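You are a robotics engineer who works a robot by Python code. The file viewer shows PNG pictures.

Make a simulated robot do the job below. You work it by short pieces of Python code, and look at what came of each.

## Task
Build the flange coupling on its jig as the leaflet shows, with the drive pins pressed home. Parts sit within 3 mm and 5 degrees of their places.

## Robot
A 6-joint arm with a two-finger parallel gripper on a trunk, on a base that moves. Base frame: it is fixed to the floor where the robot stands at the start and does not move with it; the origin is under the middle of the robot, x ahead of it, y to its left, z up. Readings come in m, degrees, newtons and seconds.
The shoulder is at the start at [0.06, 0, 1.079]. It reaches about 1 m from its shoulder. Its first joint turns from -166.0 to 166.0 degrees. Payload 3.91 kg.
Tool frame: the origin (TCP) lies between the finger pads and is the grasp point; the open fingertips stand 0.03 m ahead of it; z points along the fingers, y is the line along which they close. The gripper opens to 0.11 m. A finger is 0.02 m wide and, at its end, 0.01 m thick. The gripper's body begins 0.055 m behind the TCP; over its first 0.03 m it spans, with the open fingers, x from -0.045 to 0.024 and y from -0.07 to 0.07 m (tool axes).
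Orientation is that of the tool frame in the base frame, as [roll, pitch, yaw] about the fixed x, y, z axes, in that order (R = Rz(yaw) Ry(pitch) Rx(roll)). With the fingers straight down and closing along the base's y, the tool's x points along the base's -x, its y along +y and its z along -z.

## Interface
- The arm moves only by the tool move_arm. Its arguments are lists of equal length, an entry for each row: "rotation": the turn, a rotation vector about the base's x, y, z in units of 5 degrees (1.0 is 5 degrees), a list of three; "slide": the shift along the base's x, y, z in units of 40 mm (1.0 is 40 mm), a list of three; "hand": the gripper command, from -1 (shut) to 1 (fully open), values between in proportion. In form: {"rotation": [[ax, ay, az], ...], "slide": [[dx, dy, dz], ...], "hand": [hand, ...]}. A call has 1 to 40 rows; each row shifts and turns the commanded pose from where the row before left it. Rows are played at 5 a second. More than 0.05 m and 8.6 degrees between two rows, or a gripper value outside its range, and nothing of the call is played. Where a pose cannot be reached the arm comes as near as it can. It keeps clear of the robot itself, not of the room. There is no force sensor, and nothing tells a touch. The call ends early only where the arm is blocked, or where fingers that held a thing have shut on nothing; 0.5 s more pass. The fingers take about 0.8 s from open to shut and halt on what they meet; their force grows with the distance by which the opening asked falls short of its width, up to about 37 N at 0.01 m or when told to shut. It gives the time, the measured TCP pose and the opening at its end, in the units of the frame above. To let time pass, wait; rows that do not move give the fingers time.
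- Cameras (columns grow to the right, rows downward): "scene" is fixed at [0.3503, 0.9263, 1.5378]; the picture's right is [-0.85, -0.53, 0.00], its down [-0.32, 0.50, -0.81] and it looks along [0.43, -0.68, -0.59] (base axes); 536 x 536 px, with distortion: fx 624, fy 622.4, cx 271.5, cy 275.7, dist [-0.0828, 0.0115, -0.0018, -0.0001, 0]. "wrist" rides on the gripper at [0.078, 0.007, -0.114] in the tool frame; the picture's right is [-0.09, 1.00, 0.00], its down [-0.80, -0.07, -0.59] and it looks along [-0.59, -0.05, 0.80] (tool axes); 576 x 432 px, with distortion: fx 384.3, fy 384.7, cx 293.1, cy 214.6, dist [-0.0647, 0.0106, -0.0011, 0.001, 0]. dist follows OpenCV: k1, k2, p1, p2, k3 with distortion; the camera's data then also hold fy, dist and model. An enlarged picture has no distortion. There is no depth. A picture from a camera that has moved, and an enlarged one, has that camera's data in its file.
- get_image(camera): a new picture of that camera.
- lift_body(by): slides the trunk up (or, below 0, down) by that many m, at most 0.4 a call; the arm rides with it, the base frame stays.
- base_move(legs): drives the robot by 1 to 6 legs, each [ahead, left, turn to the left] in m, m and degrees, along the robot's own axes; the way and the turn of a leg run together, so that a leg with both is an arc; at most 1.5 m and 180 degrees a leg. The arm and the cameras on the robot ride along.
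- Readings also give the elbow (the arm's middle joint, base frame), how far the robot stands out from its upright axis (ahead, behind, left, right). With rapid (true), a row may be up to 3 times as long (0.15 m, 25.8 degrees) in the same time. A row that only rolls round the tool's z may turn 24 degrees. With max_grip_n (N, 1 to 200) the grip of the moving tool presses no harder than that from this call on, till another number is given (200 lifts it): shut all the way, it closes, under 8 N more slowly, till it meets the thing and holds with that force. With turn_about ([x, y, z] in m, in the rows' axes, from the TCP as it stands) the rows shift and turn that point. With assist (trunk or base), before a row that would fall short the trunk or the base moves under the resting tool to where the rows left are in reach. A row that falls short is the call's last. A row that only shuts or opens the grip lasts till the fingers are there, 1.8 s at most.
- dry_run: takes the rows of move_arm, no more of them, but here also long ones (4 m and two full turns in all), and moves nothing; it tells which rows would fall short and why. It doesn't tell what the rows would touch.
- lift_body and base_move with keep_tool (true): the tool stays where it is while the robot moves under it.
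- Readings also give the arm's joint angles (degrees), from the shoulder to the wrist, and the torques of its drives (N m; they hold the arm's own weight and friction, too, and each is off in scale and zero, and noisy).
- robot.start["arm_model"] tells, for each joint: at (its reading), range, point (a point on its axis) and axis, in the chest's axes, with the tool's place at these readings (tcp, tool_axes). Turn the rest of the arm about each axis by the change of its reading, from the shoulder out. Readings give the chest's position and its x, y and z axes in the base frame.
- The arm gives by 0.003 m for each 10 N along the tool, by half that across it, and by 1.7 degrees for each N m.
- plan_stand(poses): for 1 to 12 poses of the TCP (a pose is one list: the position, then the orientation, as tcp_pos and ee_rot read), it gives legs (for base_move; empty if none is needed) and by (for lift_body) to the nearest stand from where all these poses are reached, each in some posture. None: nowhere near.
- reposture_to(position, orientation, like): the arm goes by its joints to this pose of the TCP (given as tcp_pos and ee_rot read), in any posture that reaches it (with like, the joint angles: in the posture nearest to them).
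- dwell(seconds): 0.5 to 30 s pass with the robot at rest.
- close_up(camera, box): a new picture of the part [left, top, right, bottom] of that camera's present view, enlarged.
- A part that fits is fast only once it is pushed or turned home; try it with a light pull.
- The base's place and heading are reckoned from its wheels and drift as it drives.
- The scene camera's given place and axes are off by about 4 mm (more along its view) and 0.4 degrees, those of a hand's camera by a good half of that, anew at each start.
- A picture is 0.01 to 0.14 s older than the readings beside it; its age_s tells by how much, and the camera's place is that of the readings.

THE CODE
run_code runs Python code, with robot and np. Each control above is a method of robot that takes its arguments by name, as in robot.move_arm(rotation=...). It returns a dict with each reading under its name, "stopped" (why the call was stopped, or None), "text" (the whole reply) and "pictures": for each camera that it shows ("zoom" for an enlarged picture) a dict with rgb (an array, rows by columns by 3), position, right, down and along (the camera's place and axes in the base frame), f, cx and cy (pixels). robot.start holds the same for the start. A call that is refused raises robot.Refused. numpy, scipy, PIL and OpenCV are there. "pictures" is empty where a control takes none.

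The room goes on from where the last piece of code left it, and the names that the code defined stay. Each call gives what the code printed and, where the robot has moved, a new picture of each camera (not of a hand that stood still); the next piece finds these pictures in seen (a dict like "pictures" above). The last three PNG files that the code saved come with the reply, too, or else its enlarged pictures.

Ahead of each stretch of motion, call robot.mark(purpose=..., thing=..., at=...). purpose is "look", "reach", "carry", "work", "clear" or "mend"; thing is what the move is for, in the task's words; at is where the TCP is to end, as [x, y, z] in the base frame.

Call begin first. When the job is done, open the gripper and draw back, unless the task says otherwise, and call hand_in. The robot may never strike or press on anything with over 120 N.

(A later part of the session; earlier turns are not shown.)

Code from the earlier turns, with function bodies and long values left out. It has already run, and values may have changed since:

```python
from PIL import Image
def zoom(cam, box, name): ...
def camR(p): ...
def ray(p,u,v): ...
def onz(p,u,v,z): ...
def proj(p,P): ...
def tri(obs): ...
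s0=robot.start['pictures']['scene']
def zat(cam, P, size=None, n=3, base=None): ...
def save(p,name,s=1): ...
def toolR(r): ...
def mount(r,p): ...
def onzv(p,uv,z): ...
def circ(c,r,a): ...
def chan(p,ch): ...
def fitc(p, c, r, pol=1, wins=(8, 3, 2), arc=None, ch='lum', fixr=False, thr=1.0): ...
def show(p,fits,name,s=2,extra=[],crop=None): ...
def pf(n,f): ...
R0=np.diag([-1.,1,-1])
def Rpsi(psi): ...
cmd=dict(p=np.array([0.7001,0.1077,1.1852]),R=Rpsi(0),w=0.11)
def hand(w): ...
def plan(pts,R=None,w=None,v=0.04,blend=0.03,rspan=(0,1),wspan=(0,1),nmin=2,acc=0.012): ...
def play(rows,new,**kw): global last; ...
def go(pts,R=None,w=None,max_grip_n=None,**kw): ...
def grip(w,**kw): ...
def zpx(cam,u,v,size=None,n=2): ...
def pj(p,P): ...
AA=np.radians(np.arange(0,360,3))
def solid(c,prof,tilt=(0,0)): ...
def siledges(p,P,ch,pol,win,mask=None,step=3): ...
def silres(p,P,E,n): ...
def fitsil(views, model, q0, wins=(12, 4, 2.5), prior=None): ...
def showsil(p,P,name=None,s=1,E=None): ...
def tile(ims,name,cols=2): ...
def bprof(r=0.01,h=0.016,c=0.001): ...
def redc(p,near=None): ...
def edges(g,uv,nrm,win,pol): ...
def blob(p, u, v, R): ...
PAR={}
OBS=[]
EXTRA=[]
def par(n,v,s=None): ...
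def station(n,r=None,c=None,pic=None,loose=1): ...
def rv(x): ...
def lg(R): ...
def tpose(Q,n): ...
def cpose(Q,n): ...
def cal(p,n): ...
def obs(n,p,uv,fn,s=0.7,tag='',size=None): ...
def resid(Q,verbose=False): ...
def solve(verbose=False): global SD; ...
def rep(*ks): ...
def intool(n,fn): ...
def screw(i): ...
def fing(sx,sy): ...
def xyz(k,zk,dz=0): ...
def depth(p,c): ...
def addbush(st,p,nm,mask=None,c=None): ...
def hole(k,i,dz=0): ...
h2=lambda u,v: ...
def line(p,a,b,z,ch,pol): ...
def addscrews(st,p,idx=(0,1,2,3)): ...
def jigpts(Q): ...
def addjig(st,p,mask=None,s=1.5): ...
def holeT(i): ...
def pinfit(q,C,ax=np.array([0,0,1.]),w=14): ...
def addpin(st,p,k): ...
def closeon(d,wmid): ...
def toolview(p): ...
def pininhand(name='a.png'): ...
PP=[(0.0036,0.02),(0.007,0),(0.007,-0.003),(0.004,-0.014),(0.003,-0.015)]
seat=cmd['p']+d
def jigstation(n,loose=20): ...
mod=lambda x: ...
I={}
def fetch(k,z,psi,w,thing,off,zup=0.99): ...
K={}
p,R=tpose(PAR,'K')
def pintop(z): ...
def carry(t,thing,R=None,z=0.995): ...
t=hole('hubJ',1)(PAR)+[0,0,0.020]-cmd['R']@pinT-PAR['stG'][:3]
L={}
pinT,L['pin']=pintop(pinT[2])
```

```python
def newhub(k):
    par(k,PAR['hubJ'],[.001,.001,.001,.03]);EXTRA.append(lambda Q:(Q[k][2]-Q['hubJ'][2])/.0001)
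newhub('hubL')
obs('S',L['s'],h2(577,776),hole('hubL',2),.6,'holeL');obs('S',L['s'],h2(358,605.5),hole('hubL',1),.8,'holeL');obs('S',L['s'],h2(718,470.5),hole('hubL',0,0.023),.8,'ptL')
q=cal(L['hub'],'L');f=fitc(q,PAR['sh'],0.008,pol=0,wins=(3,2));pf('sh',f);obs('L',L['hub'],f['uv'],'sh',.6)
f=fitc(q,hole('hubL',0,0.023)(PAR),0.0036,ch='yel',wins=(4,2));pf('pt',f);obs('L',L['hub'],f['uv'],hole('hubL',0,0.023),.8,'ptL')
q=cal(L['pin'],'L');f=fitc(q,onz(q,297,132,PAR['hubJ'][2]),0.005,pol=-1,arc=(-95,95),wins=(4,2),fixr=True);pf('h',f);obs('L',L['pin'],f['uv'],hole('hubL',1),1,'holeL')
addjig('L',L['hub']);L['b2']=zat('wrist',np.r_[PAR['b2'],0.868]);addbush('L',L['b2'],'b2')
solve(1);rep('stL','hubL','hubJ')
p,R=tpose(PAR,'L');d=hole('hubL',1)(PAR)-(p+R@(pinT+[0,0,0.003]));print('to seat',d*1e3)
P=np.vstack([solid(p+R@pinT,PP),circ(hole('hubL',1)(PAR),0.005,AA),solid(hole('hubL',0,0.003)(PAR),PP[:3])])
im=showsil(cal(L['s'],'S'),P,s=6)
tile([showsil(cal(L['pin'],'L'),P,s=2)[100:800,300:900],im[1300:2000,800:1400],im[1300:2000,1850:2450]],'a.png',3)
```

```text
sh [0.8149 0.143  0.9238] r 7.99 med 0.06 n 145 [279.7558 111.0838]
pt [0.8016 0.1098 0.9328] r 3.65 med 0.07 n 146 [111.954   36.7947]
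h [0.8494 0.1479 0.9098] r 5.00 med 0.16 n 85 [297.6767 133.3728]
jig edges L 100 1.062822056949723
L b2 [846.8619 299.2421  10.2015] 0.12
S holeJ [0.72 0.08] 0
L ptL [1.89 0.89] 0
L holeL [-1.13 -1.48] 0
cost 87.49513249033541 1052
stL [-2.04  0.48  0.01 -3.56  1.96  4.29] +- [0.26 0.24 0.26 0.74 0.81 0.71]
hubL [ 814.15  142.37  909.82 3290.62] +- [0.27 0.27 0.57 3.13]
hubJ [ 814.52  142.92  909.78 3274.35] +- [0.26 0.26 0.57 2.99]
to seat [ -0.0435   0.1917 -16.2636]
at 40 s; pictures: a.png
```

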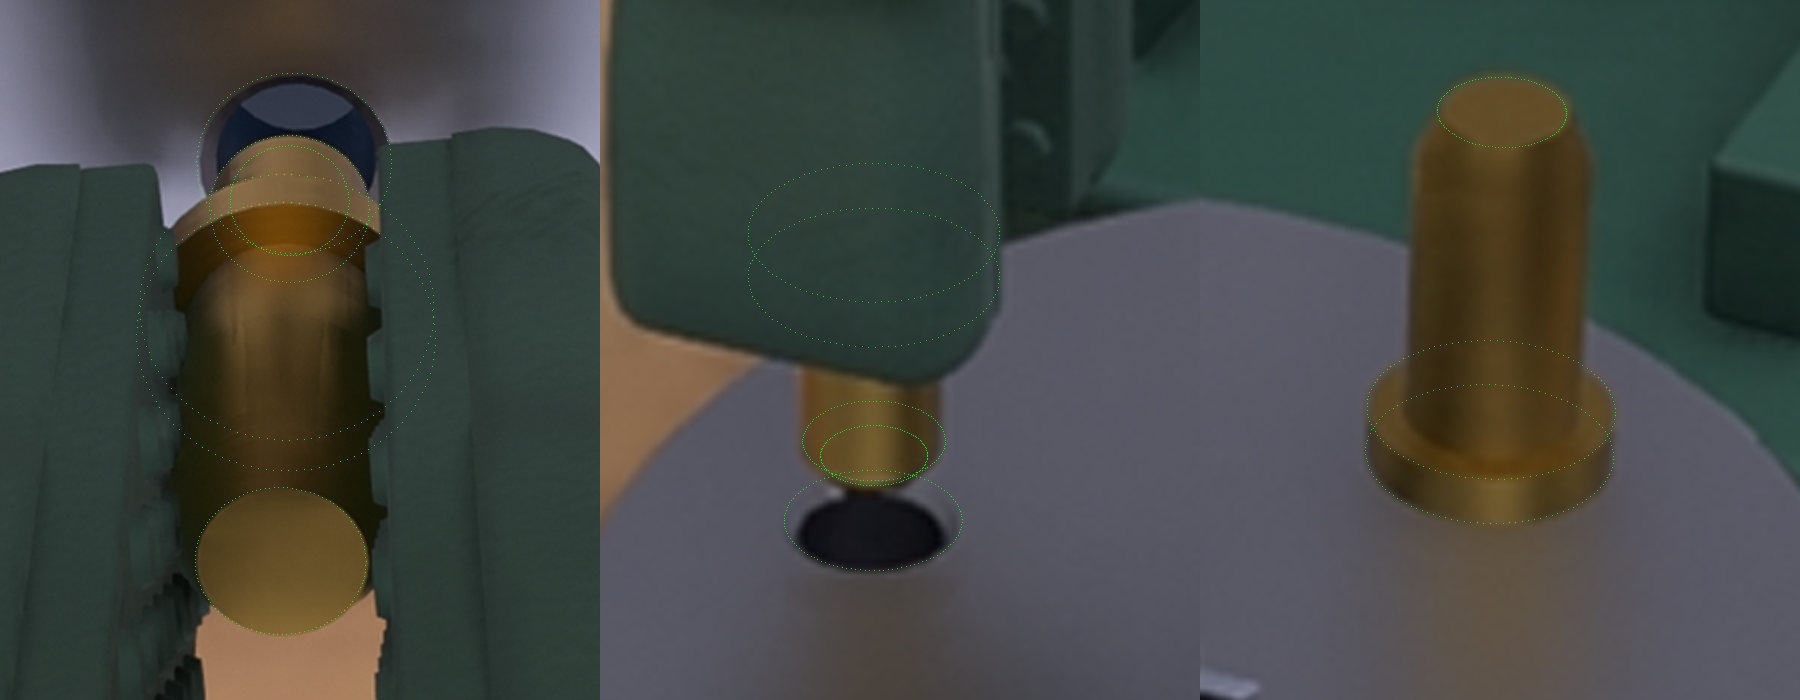

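```python
def presspin(d,thing):
    global seat
    seat=cmd['p']+d;t=seat-[0,0,0.009];o={}
    robot.mark(purpose='work',thing=thing,at=t.tolist())
    r=go([[seat[0],seat[1],cmd['p'][2]-0.003],t],v=0.005,blend=0.002)
    o['w1']=zpx('wrist',290,130,330);o['s1']=zat('scene',PAR['sh'],100,base=s0);_,o['p1']=pintop(pinT[2])
    if r['stopped'] or r['tcp_pos'][2]-t[2]>0.0115: print('NOT SEATED');return o
    t=seat+[0,0,0.0028];robot.mark(purpose='work',thing=thing,at=t.tolist());go([t],v=0.006)
    o['w2']=zpx('wrist',290,130,330);o['s2']=zat('scene',PAR['sh'],100,base=s0);_,o['p2']=pintop(pinT[2])
    tile([o[k]['rgb'] for k in('w1','p1','s1','w2','p2','s2')],'a.png',3)
    tile([np.dstack([o[a+'1']['rgb'].mean(2),o[a+'2']['rgb'].mean(2),o[a+'2']['rgb'].mean(2)])*1.4 for a in 'wps'],'b.png',3)
    return o
o2=presspin(d,'drive pin 2')
```

```text
t 42.2 stop None cmd [0.8513 0.1473 0.934 ] meas-cmd mm [-2.3137  1.7276  8.7704] rot [-0.2  -0.04  0.3 ] grip 0.0089 tq [-0.7, -9.91, 0.97, -2.92, 0.26, -0.25, 0.0]
pin top in tool [ 0.3717  0.0226 10.2154] 3.6178074535560616 [290.8563 331.7987]
t 43.0 stop None cmd [0.8513 0.1473 0.9458] meas-cmd mm [-2.6137  1.2276 -1.9296] rot [-0.13  0.18  0.3 ] grip 0.0089 tq [-0.5, -21.27, 0.58, -11.14, -0.99, -0.28, -0.03]
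pin top in tool [ 0.3612  0.0206 10.2154] 3.6183809631588204 [290.8442 331.9066]
at 43 s; pictures: scene, wrist, a.png, b.png
```

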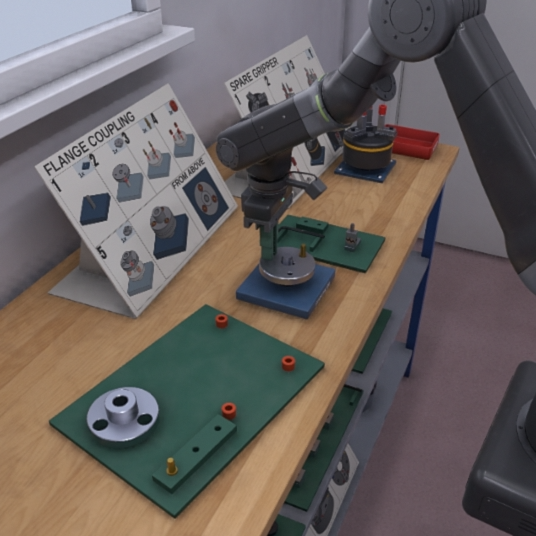

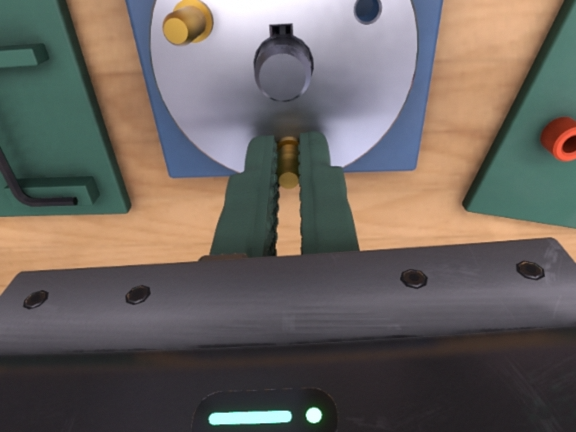

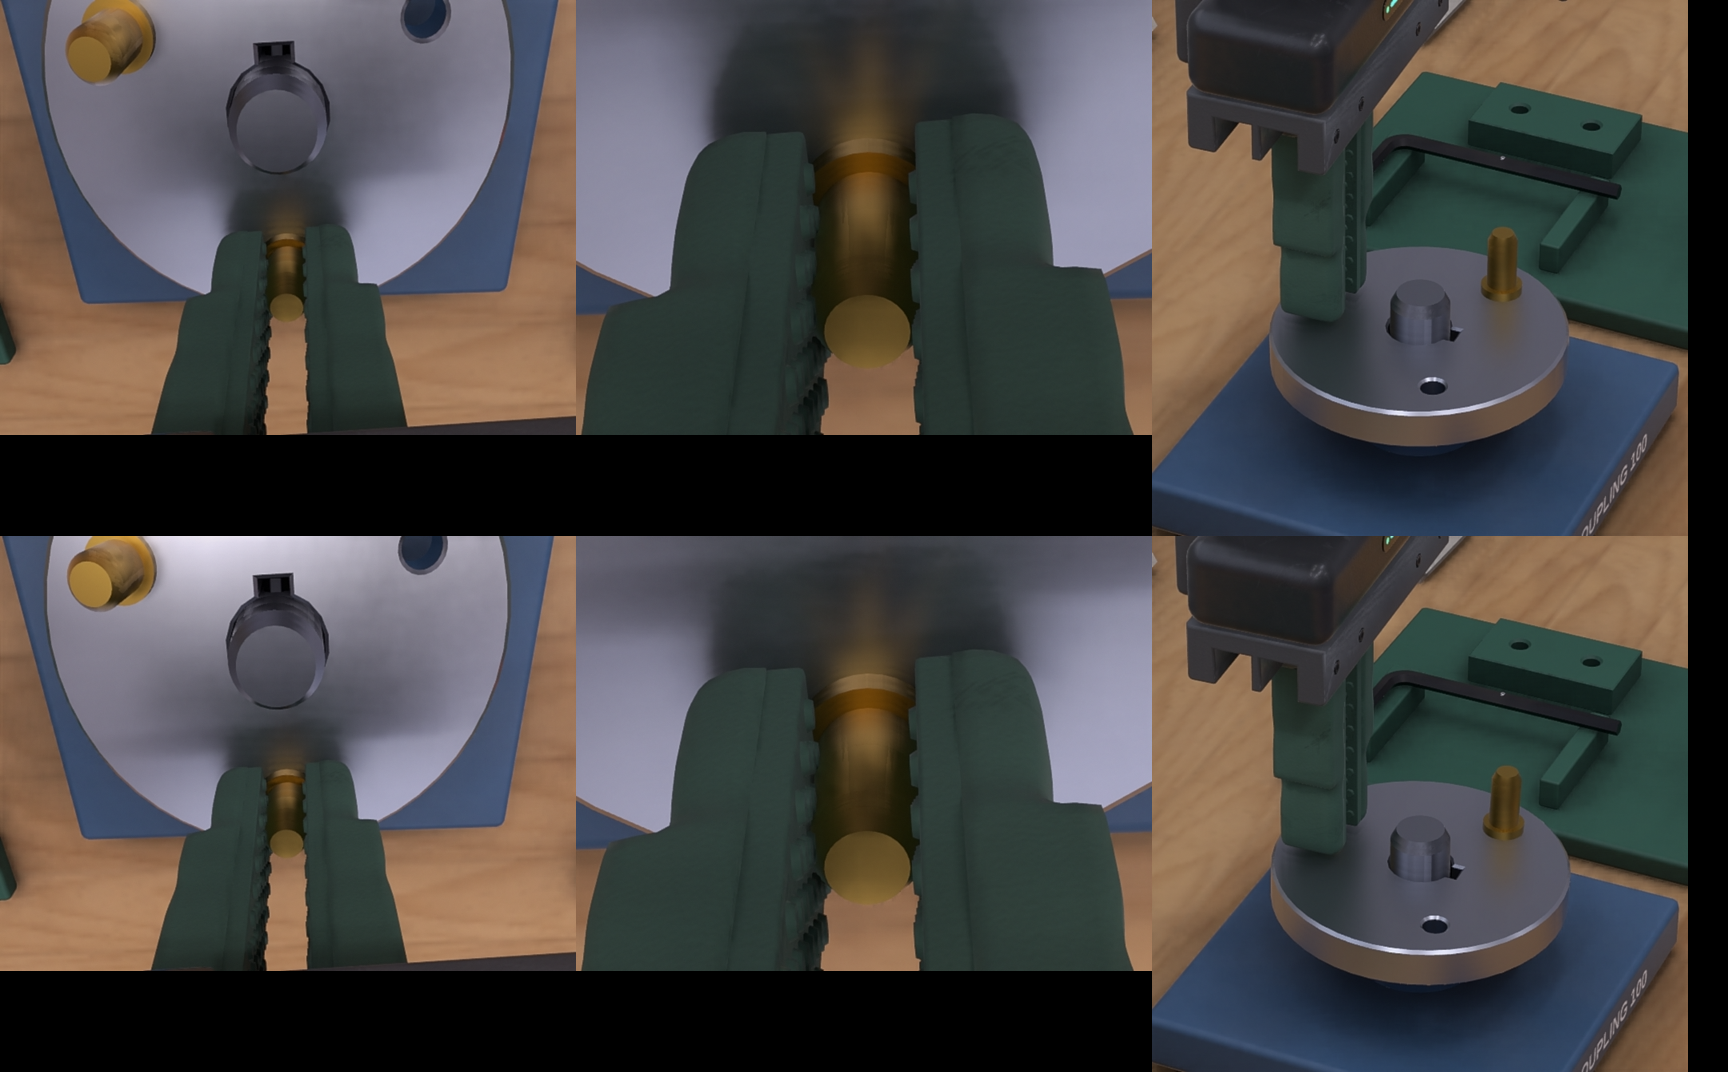

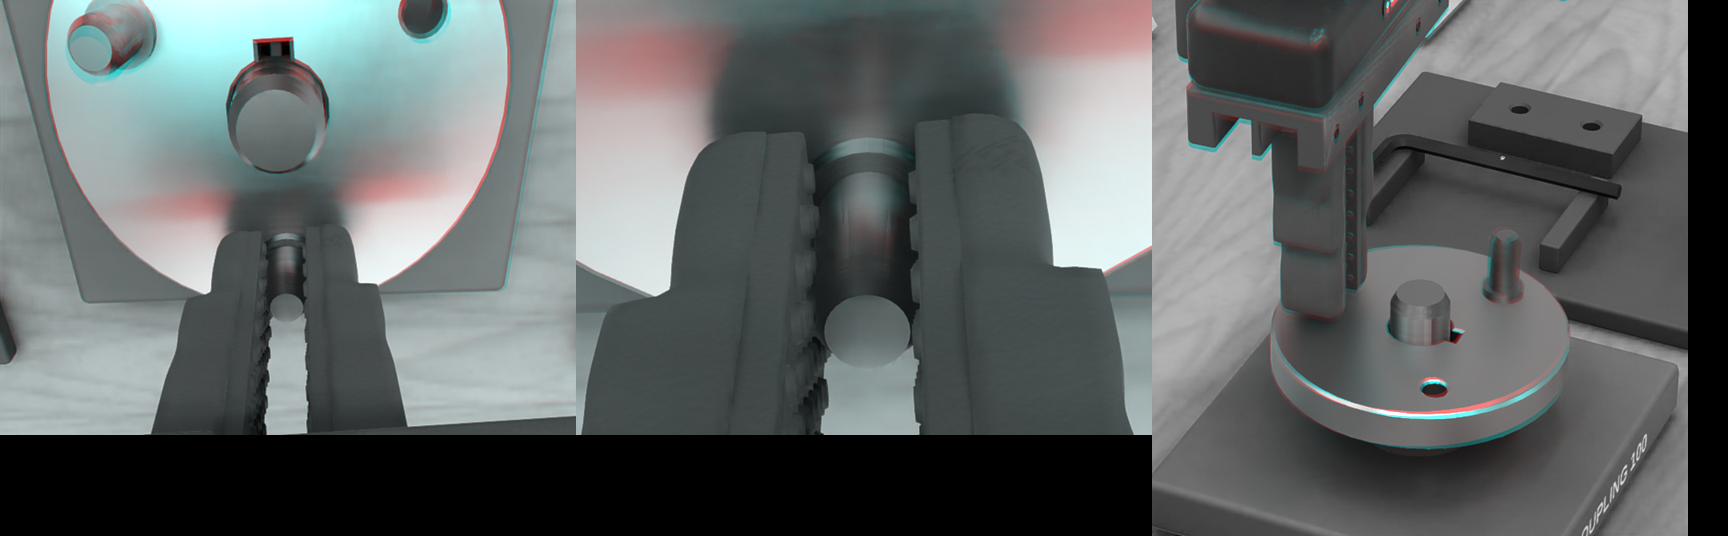

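```python
robot.mark(purpose='clear',thing='drive pin 2',at=cmd['p'].tolist())
grip(0.028)
fetch('p2',PAR['zc'][0]+0.0312,-30,0.028,'drive pin 3',PAR['stK'][:3],zup=0.995)
station('M');M={};M['pin']=zat('wrist',np.r_[PAR['p2'],0.884],130);addpin('M',M['pin'],'p2')
solve(1.5);rep('stM','p2')
p,R=tpose(PAR,'M');pinT=R.T@(xyz('p2','zc')(PAR)-p);print('collar in tool',pinT*1e3);save(M['pin'],'a.png')
```

```text
t 44.1 stop None cmd [0.8513 0.1473 0.9458] meas-cmd mm [-1.7137  1.4276  1.1704] rot [-0.15  0.28  0.4 ] grip 0.0279 tq [-0.23, -18.77, 0.36, -8.64, -0.91, 0.06, -0.09]
t 48.9 stop None cmd [0.7235 0.5812 0.9078] meas-cmd mm [-1.9717  0.2804  0.4328] rot [-0.04  0.14  0.  ] grip 0.0279 tq [-0.18, -18.28, 0.01, -7.27, -0.72, -0.01, -0.11]
collar [0.7226 0.5821 0.8758] r 6.97 med 0.09 n 116 [278.4306 162.22  ]
top [0.7225 0.5821 0.8958] r 3.59 med 0.07 n 180 [276.4707 271.6143]
L ptL [1.89 0.89] 0
cost 92.80280250419173 1070
stM [-2.22  0.66  0.78 -1.62  1.8   1.46] +- [0.3  0.31 0.4  0.9  0.88 1.04]
p2 [722.35 581.85] +- [0.32 0.29]
collar in tool [-0.9872  0.5927 32.7336]
at 49 s; pictures: scene, wrist, a.png
```

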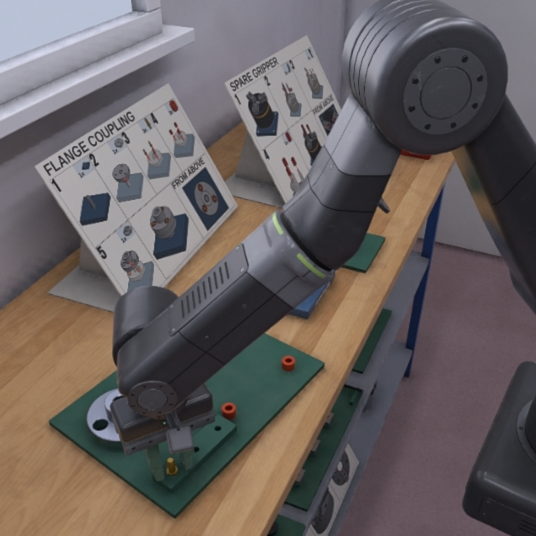

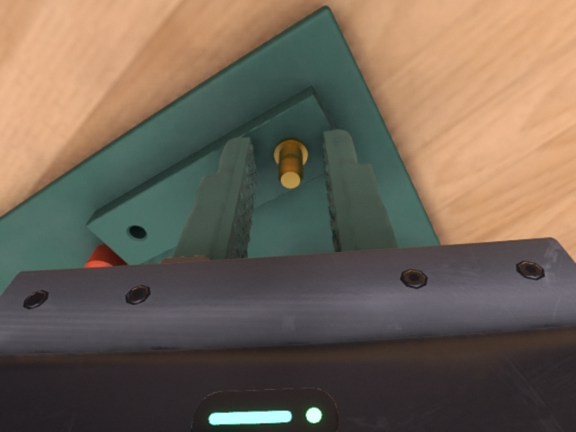

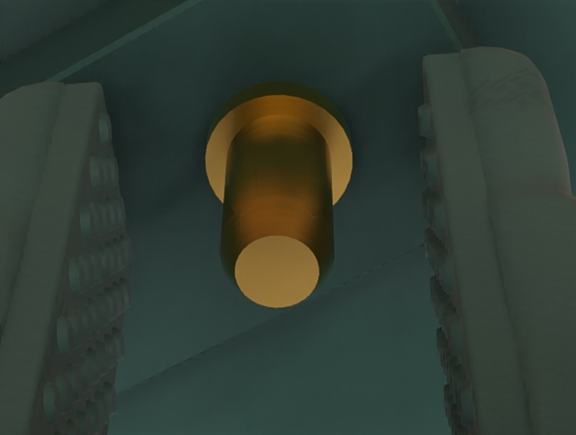

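```python
d=xyz('p2','zc')(PAR)-(p+R@[0,0,0.0312])
robot.mark(purpose='reach',thing='drive pin 3',at=(cmd['p']+d).tolist())
closeon(d,0.021)
pinT,_=pintop(0.0312)
t=hole('hubL',2)(PAR)+[0,0,0.020]-cmd['R']@pinT-PAR['stL'][:3]
carry(t,'drive pin 3');station('N');N={}
N['hub']=zpx('wrist',290,150,330);N['s']=zat('scene',PAR['sh']+[0,0,0.0],100);N['sg']=zat('scene',cmd['p']+[0,0,0.02],100)
pinT,N['pin']=pintop(pinT[2])
save(N['hub'],'a.png',2);save(N['s'],'b.png',2);tile([N['pin']['rgb'],N['sg']['rgb']],'c.png')
```

```text
t 49.8 stop None cmd [0.7246 0.5812 0.9062] meas-cmd mm [-1.5203  1.5615 -0.2315] rot [-0.12  0.19  0.  ] grip 0.0082 tq [-0.07, -18.38, 0.18, -7.51, -0.73, 0.06, -0.02]
pin top in tool [-0.0086 -0.0491 11.2   ] 3.632262797325712 [290.5964 329.6225]
t 54.3 stop None cmd [0.7944 0.1693 0.961 ] meas-cmd mm [-2.7834  1.8803  0.1675] rot [-0.04  0.14  0.  ] grip 0.0082 tq [-0.46, -16.84, 1.14, -8.67, -0.87, -0.02, 0.03]
pin top in tool [-0.0365 -0.0307 11.2   ] 3.623710455802214 [290.8435 329.888 ]
at 54 s; pictures: scene, wrist, a.png, b.png, c.png
```

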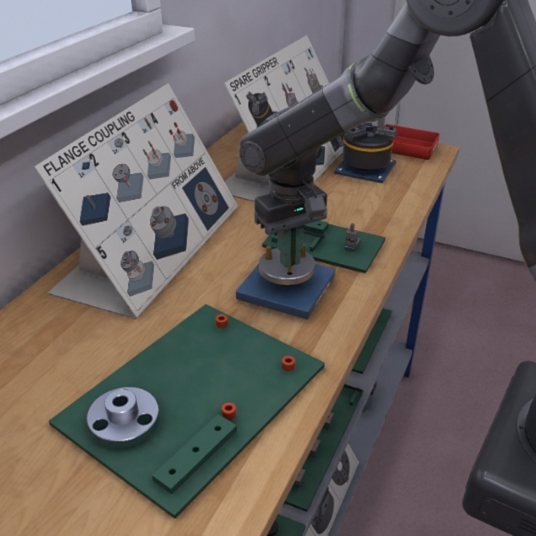

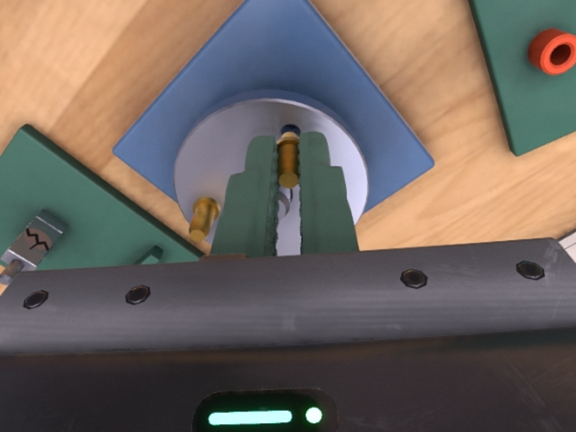

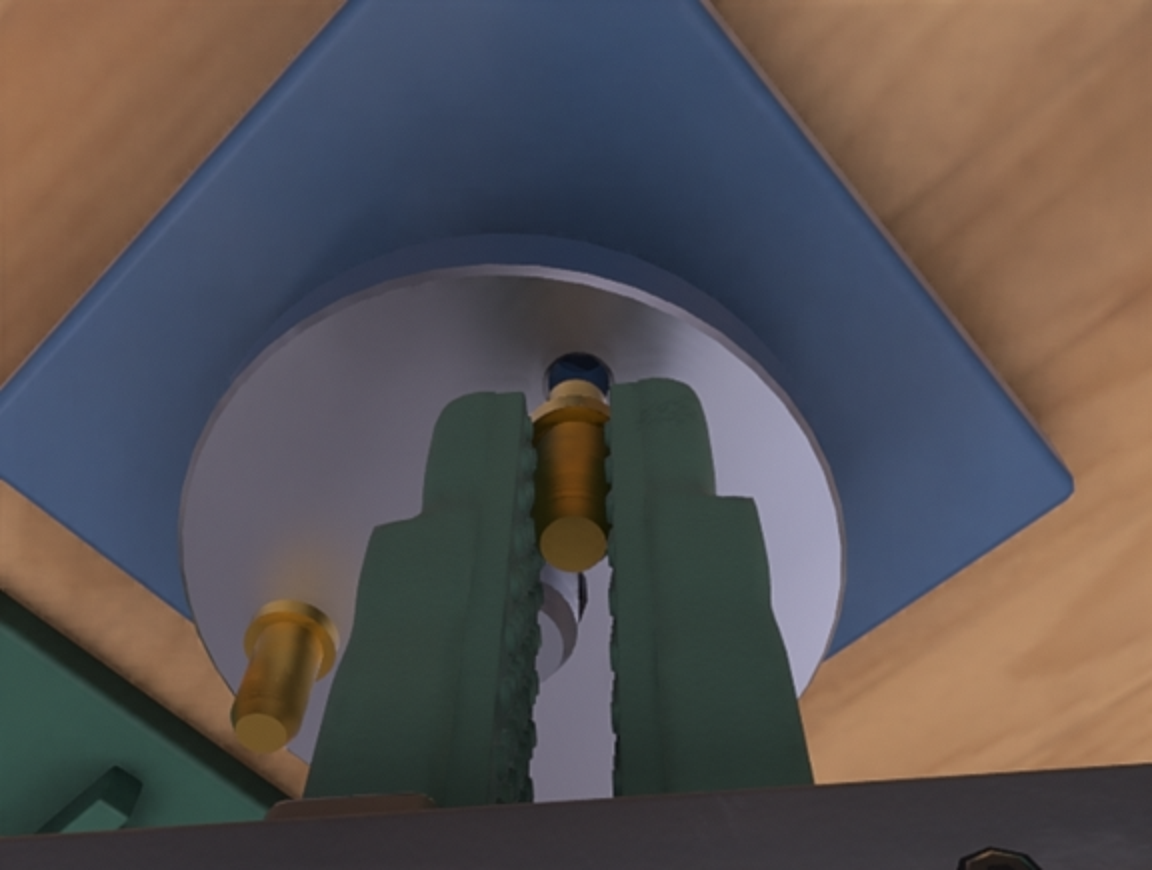

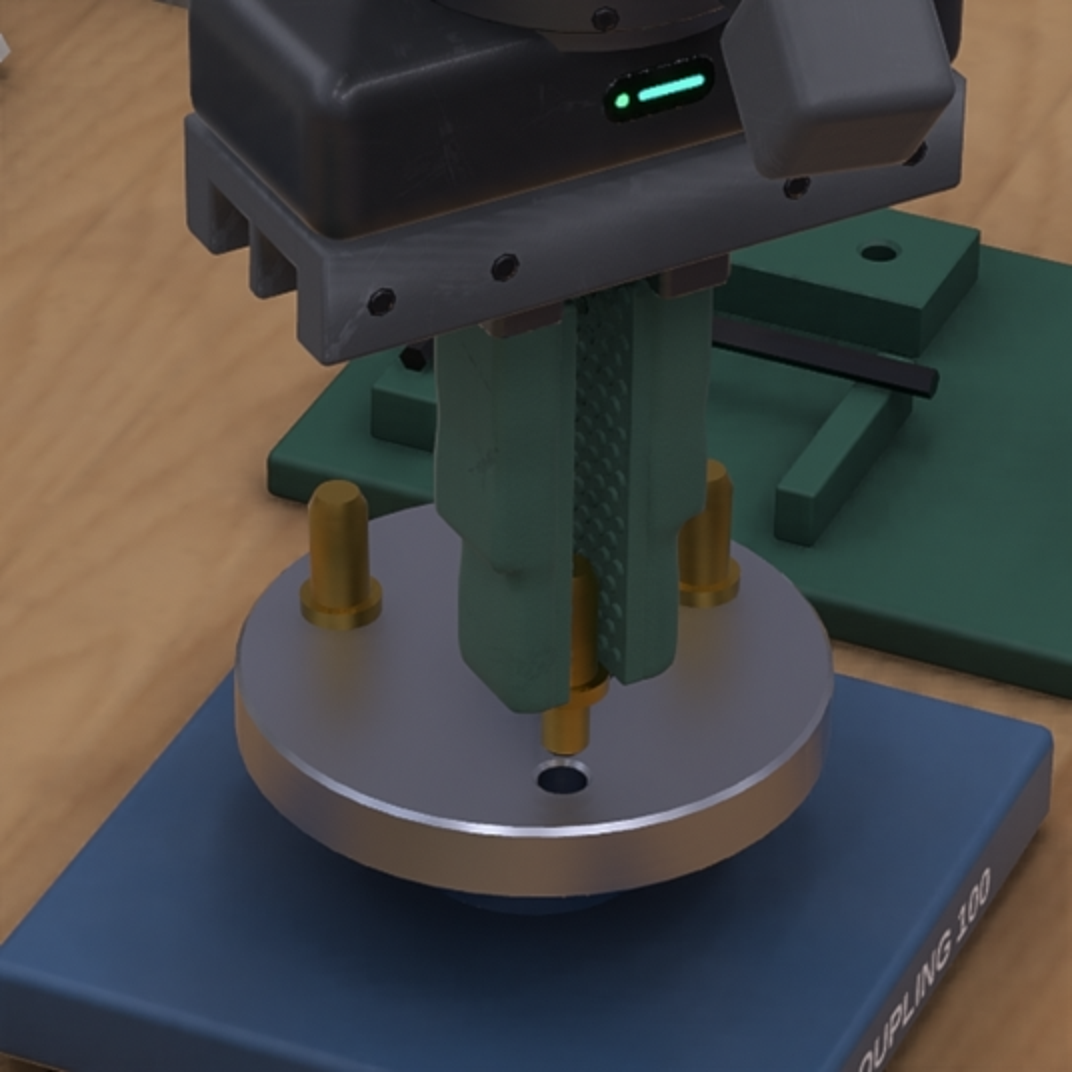

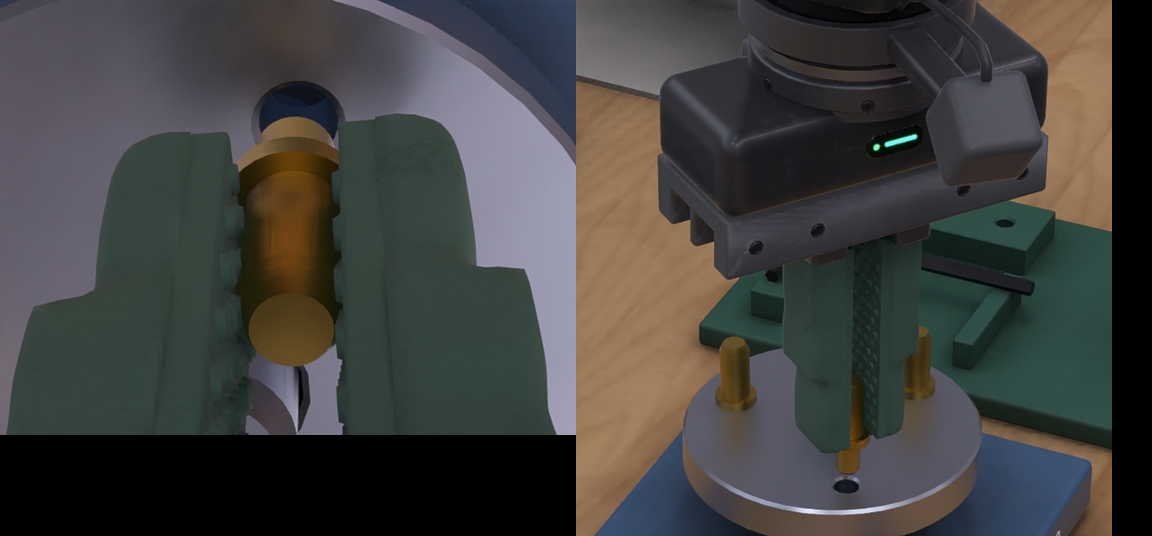

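```python
newhub('hubN')
obs('S',N['s'],h2(563,776),hole('hubN',2),.6,'holeN');obs('S',N['s'],h2(336.5,492),hole('hubN',1,0.023),1.5,'ptN');addscrews('N',N['s'],(2,3))
q=cal(N['hub'],'N');f=fitc(q,onz(q,*h2(262,733),0.9328),0.0036,pol=0,ch='G',wins=(3,2));pf('pt',f);obs('N',N['hub'],f['uv'],hole('hubN',0,0.023),1.5,'ptN')
q=cal(N['pin'],'N');f=fitc(q,onz(q,298,125,PAR['hubJ'][2]),0.005,pol=-1,arc=(-95,95),wins=(4,2),fixr=True);pf('h',f);obs('N',N['pin'],f['uv'],hole('hubN',2),1,'holeN')
addjig('N',N['hub']);N['b2']=zat('wrist',np.r_[PAR['b2'],0.868]);addbush('N',N['b2'],'b2')
solve(1.5);rep('stN','hubN','hubL')
p,R=tpose(PAR,'N');d=hole('hubN',2)(PAR)-(p+R@(pinT+[0,0,0.003]));print('to seat',d*1e3)
P=np.vstack([solid(p+R@pinT,PP),circ(hole('hubN',2)(PAR),0.005,AA),solid(hole('hubN',1,0.003)(PAR),PP[:3])])
im=showsil(cal(N['s'],'S'),P,s=6)
tile([showsil(cal(N['pin'],'N'),P,s=2)[100:800,300:900],im[1300:2000,750:1350],im[1800:2500,1400:2000]],'a.png',3)
```

```text
screws [array([-1.2, -2.4]), array([-1. , -2.1])]
pt [0.8011 0.1104 0.9328] r 3.59 med 0.11 n 151 [129.8464 366.4457]
h [0.7926 0.1703 0.9098] r 5.00 med 0.19 n 90 [298.032  126.0331]
jig edges N 101 1.3678045891727153
N b2 [847.1095 301.7425  10.2454] 0.09
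L ptL [2.2  1.02] 0
L holeL [-1.12 -1.56] 0
S holeN [-1.05  0.08] 0
S ptN [ 4.25 -0.33] 0
cost 119.54574271645096 1199
stN [-1.6   1.18  0.87 -2.2   2.12  0.84] +- [0.22 0.26 0.24 0.76 0.67 0.7 ]
hubN [ 814.4   142.84  909.81 3275.61] +- [0.3  0.28 0.49 6.9 ]
hubL [ 814.14  142.43  909.84 3290.32] +- [0.25 0.25 0.49 3.21]
to seat [  0.2859   0.1559 -17.8881]
at 54 s; pictures: a.png
```

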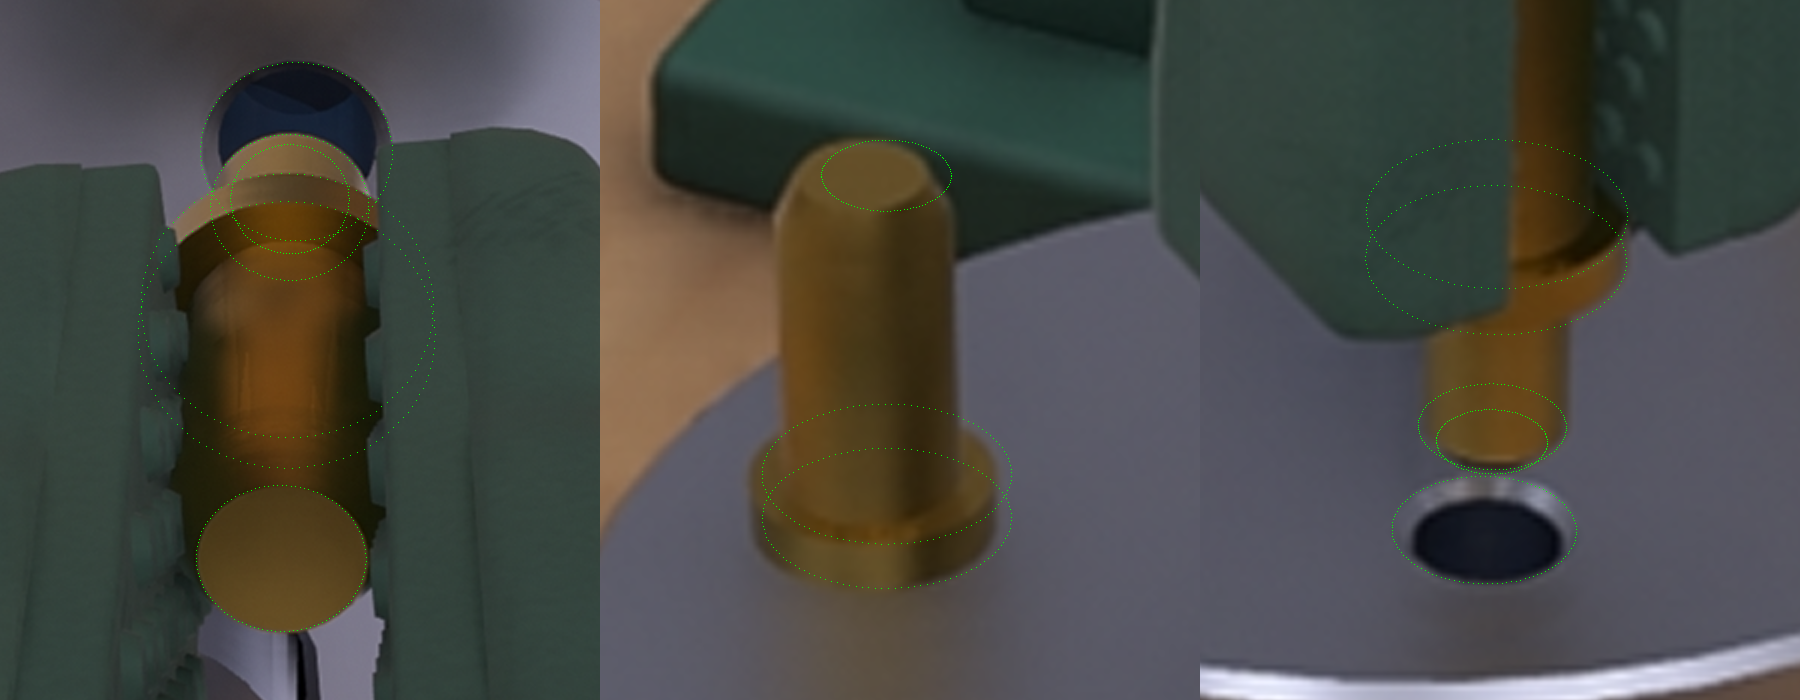

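```python
OBS[:]=[o for o in OBS if o['tag'] not in('ptN','ptL')]
q=cal(N['hub'],'N');qs=cal(N['s'],'S')
mod=lambda x:solid([x[0],x[1],PAR['hubJ'][2]],[(0.049,0),(0.05,-0.001)])
x,m,ob=fitsil([(q,'R',1,lambda uv,n:uv[:,1]<340)],mod,PAR['hubN'][:2],wins=(4,2));print('hub by wrist',x*1e3,m,'shaft',PAR['sh']*1e3)
obs('N',N['hub'],pj(q,np.r_[x,PAR['hubJ'][2]])[0],lambda Q:Q['hubN'][:3],.4,'rimN')
solve(1.5);rep('hubN','stN')
qs=cal(N['s'],'S');q=cal(N['hub'],'N')
p,R=tpose(PAR,'N');d=hole('hubN',2)(PAR)-(p+R@(pinT+[0,0,0.003]));print('to seat',d*1e3)
P=np.vstack([solid(PAR['hubN'][:3],[(0.049,0),(0.05,-0.001),(0.05,-0.013)]),circ(hole('hubN',2)(PAR),0.005,AA)]+[solid(hole('hubN',i,0.003)(PAR),PP[:3]) for i in (0,1)])
Image.fromarray(showsil(qs,P,s=4)[850:1850,400:1750]).save('a.png');Image.fromarray(showsil(q,P,s=3)[300:1200,200:1400]).save('b.png')
```

```text
hub by wrist [814.6783 143.1912] 0.12926719965855682 shaft [814.3863 142.7325 923.8558]
S holeN [-0.99  0.22] 0
cost 110.0407955246314 1193
hubN [ 814.61  143.1   909.73 3285.22] +- [0.26 0.25 0.49 4.7 ]
stN [-1.63  1.19  0.87 -2.17  2.07  0.76] +- [0.22 0.26 0.24 0.75 0.67 0.7 ]
to seat [  0.2904   0.1565 -17.9672]
at 54 s; pictures: a.png, b.png
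```

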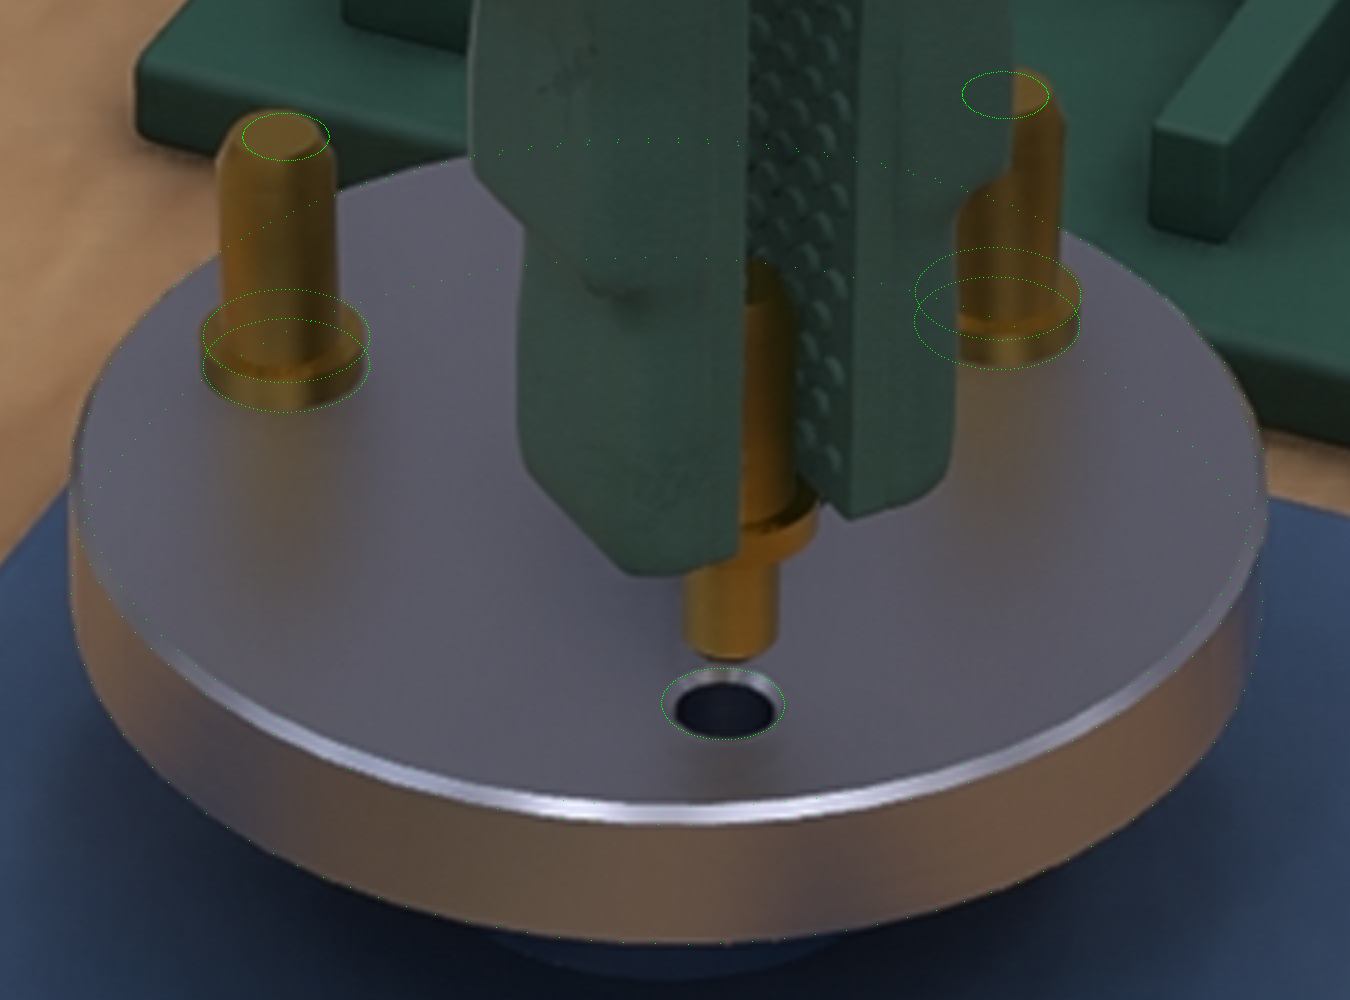

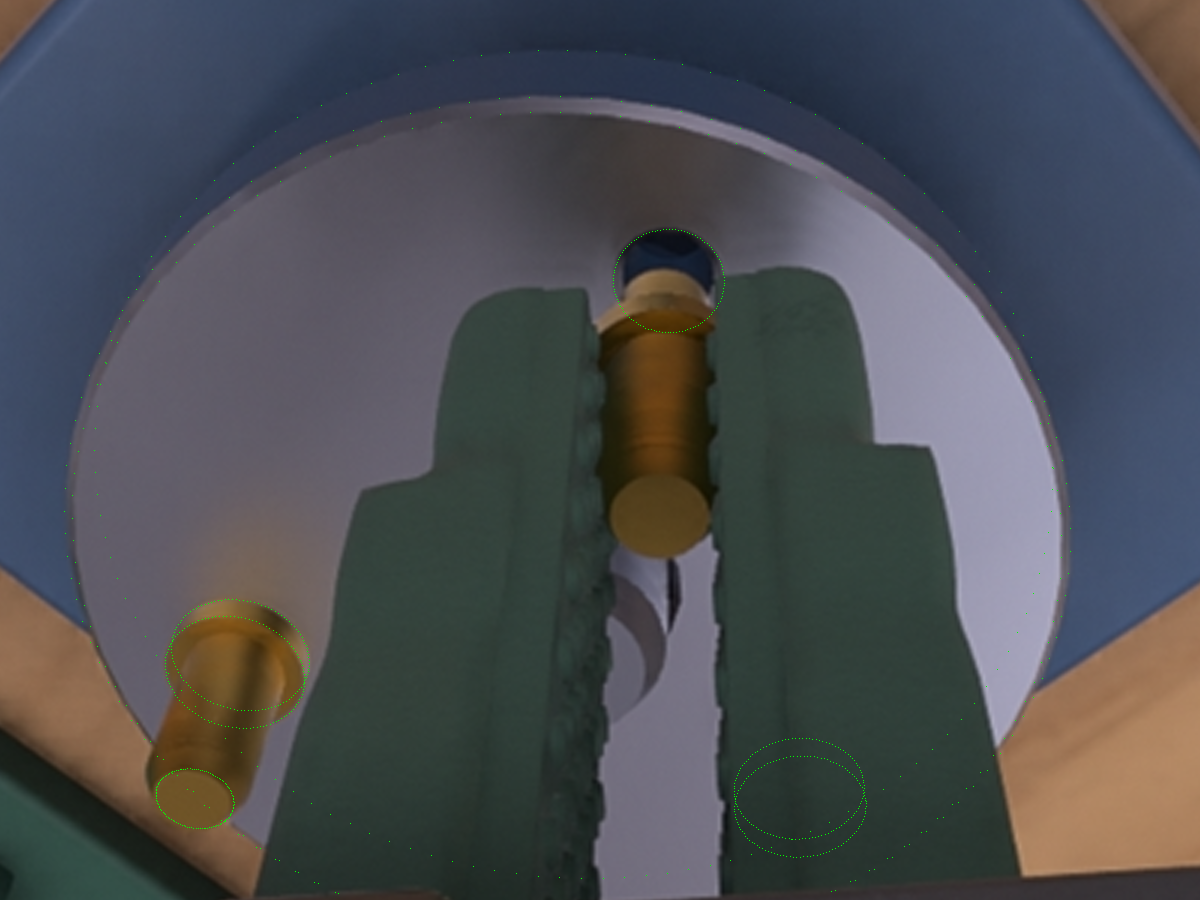

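```python
o3=presspin(d,'drive pin 3')
```

```text
t 56.1 stop None cmd [0.7947 0.1695 0.9341] meas-cmd mm [-2.3738  2.1238  9.5347] rot [-0.24 -0.21  0.1 ] grip 0.0082 tq [1.33, -8.7, 0.66, -2.65, -0.01, -0.48, -0.06]
pin top in tool [-0.1076 -0.016  11.2   ] 3.620950020918363 [291.1665 330.2222]
t 57.0 stop None cmd [0.7947 0.1695 0.9459] meas-cmd mm [-1.6738  0.3238 -2.2653] rot [-0.17  0.1   0.  ] grip 0.0082 tq [-0.45, -18.98, 0.62, -8.58, -0.95, 0.07, -0.08]
pin top in tool [-0.1113 -0.0139 11.2   ] 3.6212058280691832 [291.1951 330.257 ]
at 57 s; pictures: scene, wrist, a.png, b.png
```

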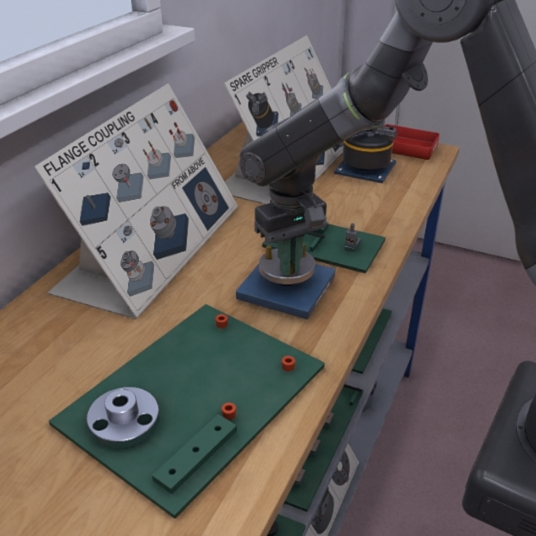

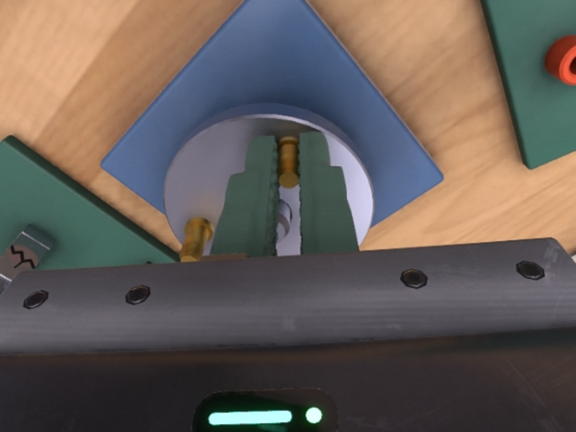

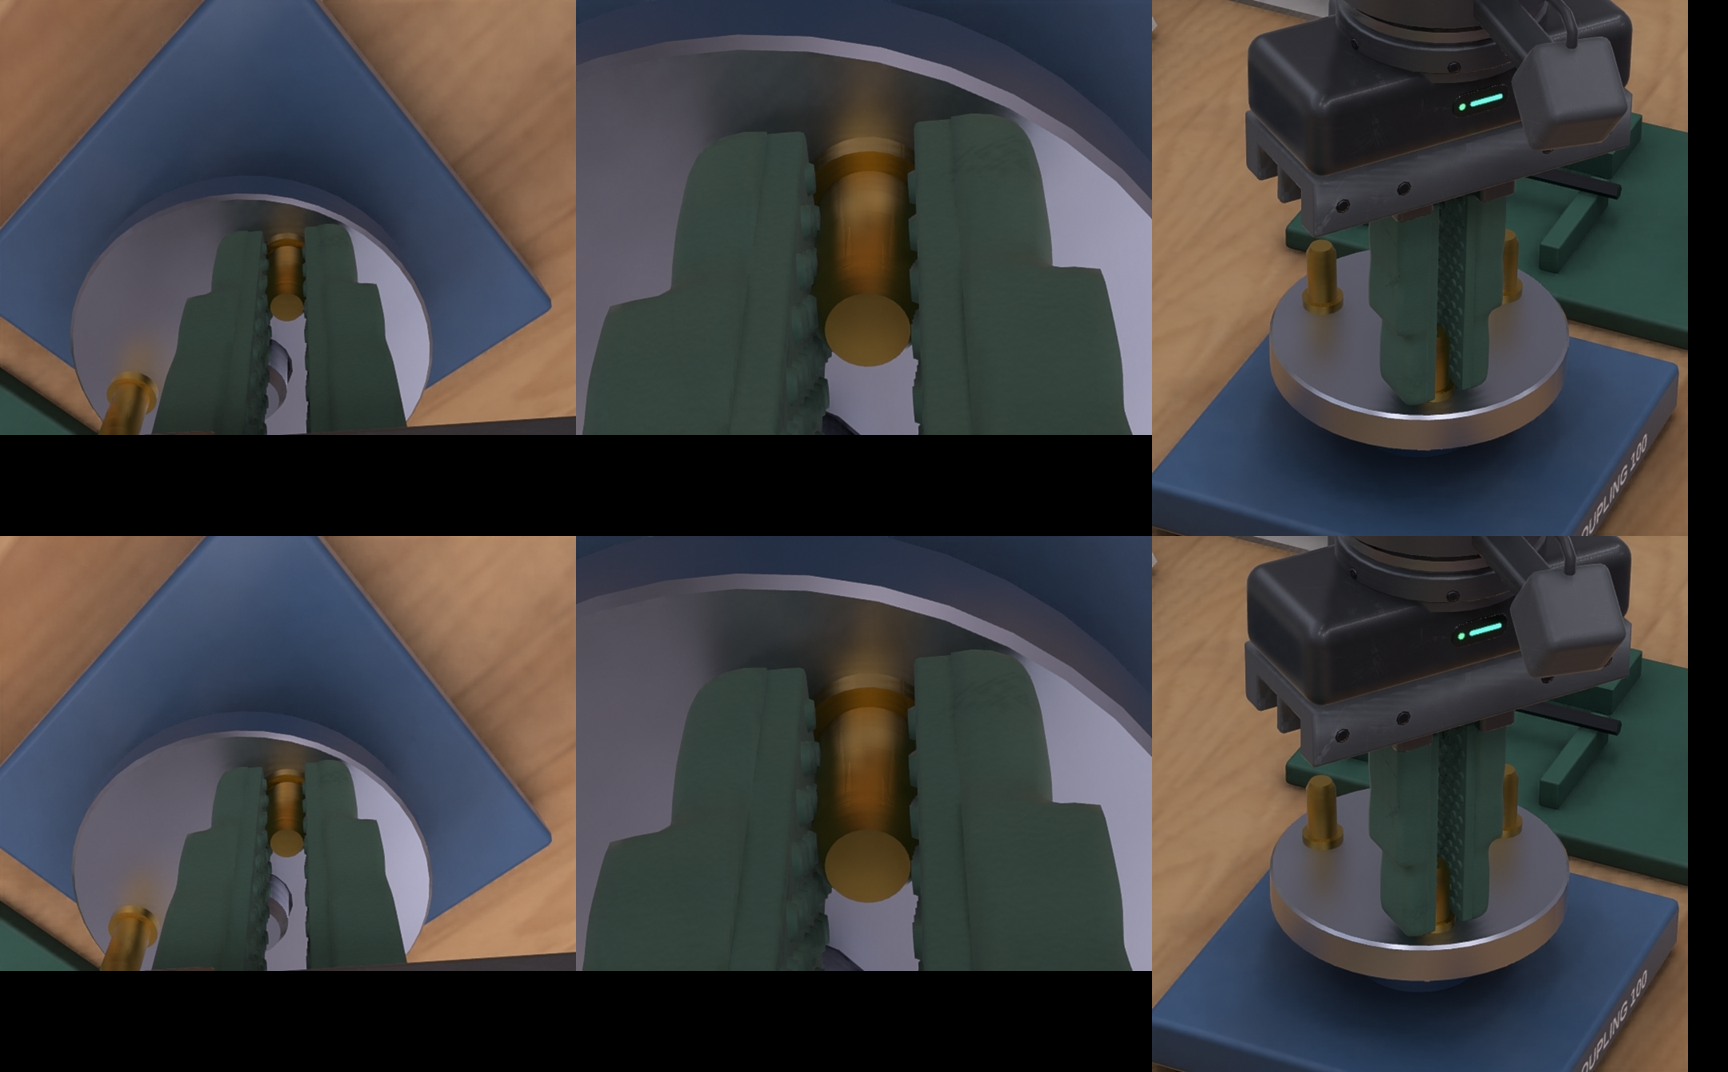

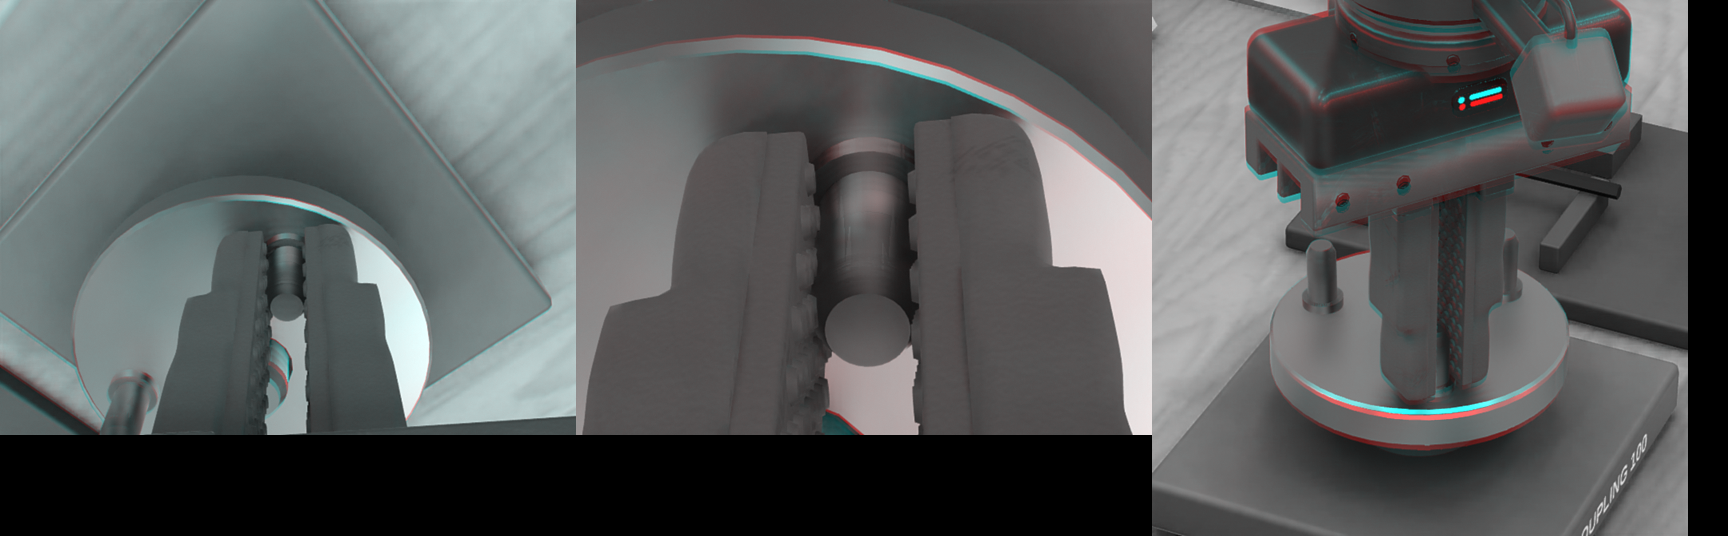

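```python
robot.mark(purpose='clear',thing='drive pin 3',at=cmd['p'].tolist())
grip(0.028)
station('O');O={};O['hub']=zpx('wrist',290,150,330);O['pin']=zpx('wrist',288,155,130);O['s']=zat('scene',PAR['sh'],100,base=s0)
offm=np.mean([PAR['st'+k][:3] for k in 'FGKLMN'],0);print(offm)
fetch('b2',PAR['zb'][0]+0.017,-35,0.036,'rubber bush 1',offm,zup=0.995)
station('P');Pp={};Pp['b']=zat('wrist',np.r_[PAR['b2'],0.868],130);Pp['s']=zat('scene',PAR['sh'],100,base=s0)
im=addbush('P',Pp['b'],'b2');solve(1.5);rep('stP','b2')
p,R=tpose(PAR,'P');bT=R.T@(xyz('b2','zb')(PAR)-p);print('bush top in tool',bT*1e3);tile([im,Pp['s']['rgb'],O['pin']['rgb'],O['s']['rgb']],'a.png')
```

```text
t 57.5 stop None cmd [0.7947 0.1695 0.9459] meas-cmd mm [-2.8738 -0.3762  0.8347] rot [-0.12  0.19  0.  ] grip 0.0288 tq [-0.98, -16.36, 0.62, -8.17, -0.9, 0.19, -0.05]
[-0.0017  0.0007  0.0003]
t 60.0 stop None cmd [0.8495 0.2983 0.8922] meas-cmd mm [-1.7822  1.9512 -0.0217] rot [0.15 0.39 0.4 ] grip 0.0363 tq [0.27, -19.36, 0.27, -7.4, -0.78, 0.02, -0.05]
P b2 [846.7134 297.6487  10.3149] 0.07
S holeN [-0.95  0.17] 0
cost 120.29453754445595 1220
stP [-1.82  1.28  0.64  2.59  4.55  6.34] +- [0.23 0.25 0.33 0.93 1.04 0.94]
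b2 [847.75 299.01] +- [0.22 0.21]
bush top in tool [-0.5136 -0.4555 17.3873]
at 60 s; pictures: scene, wrist, a.png
```

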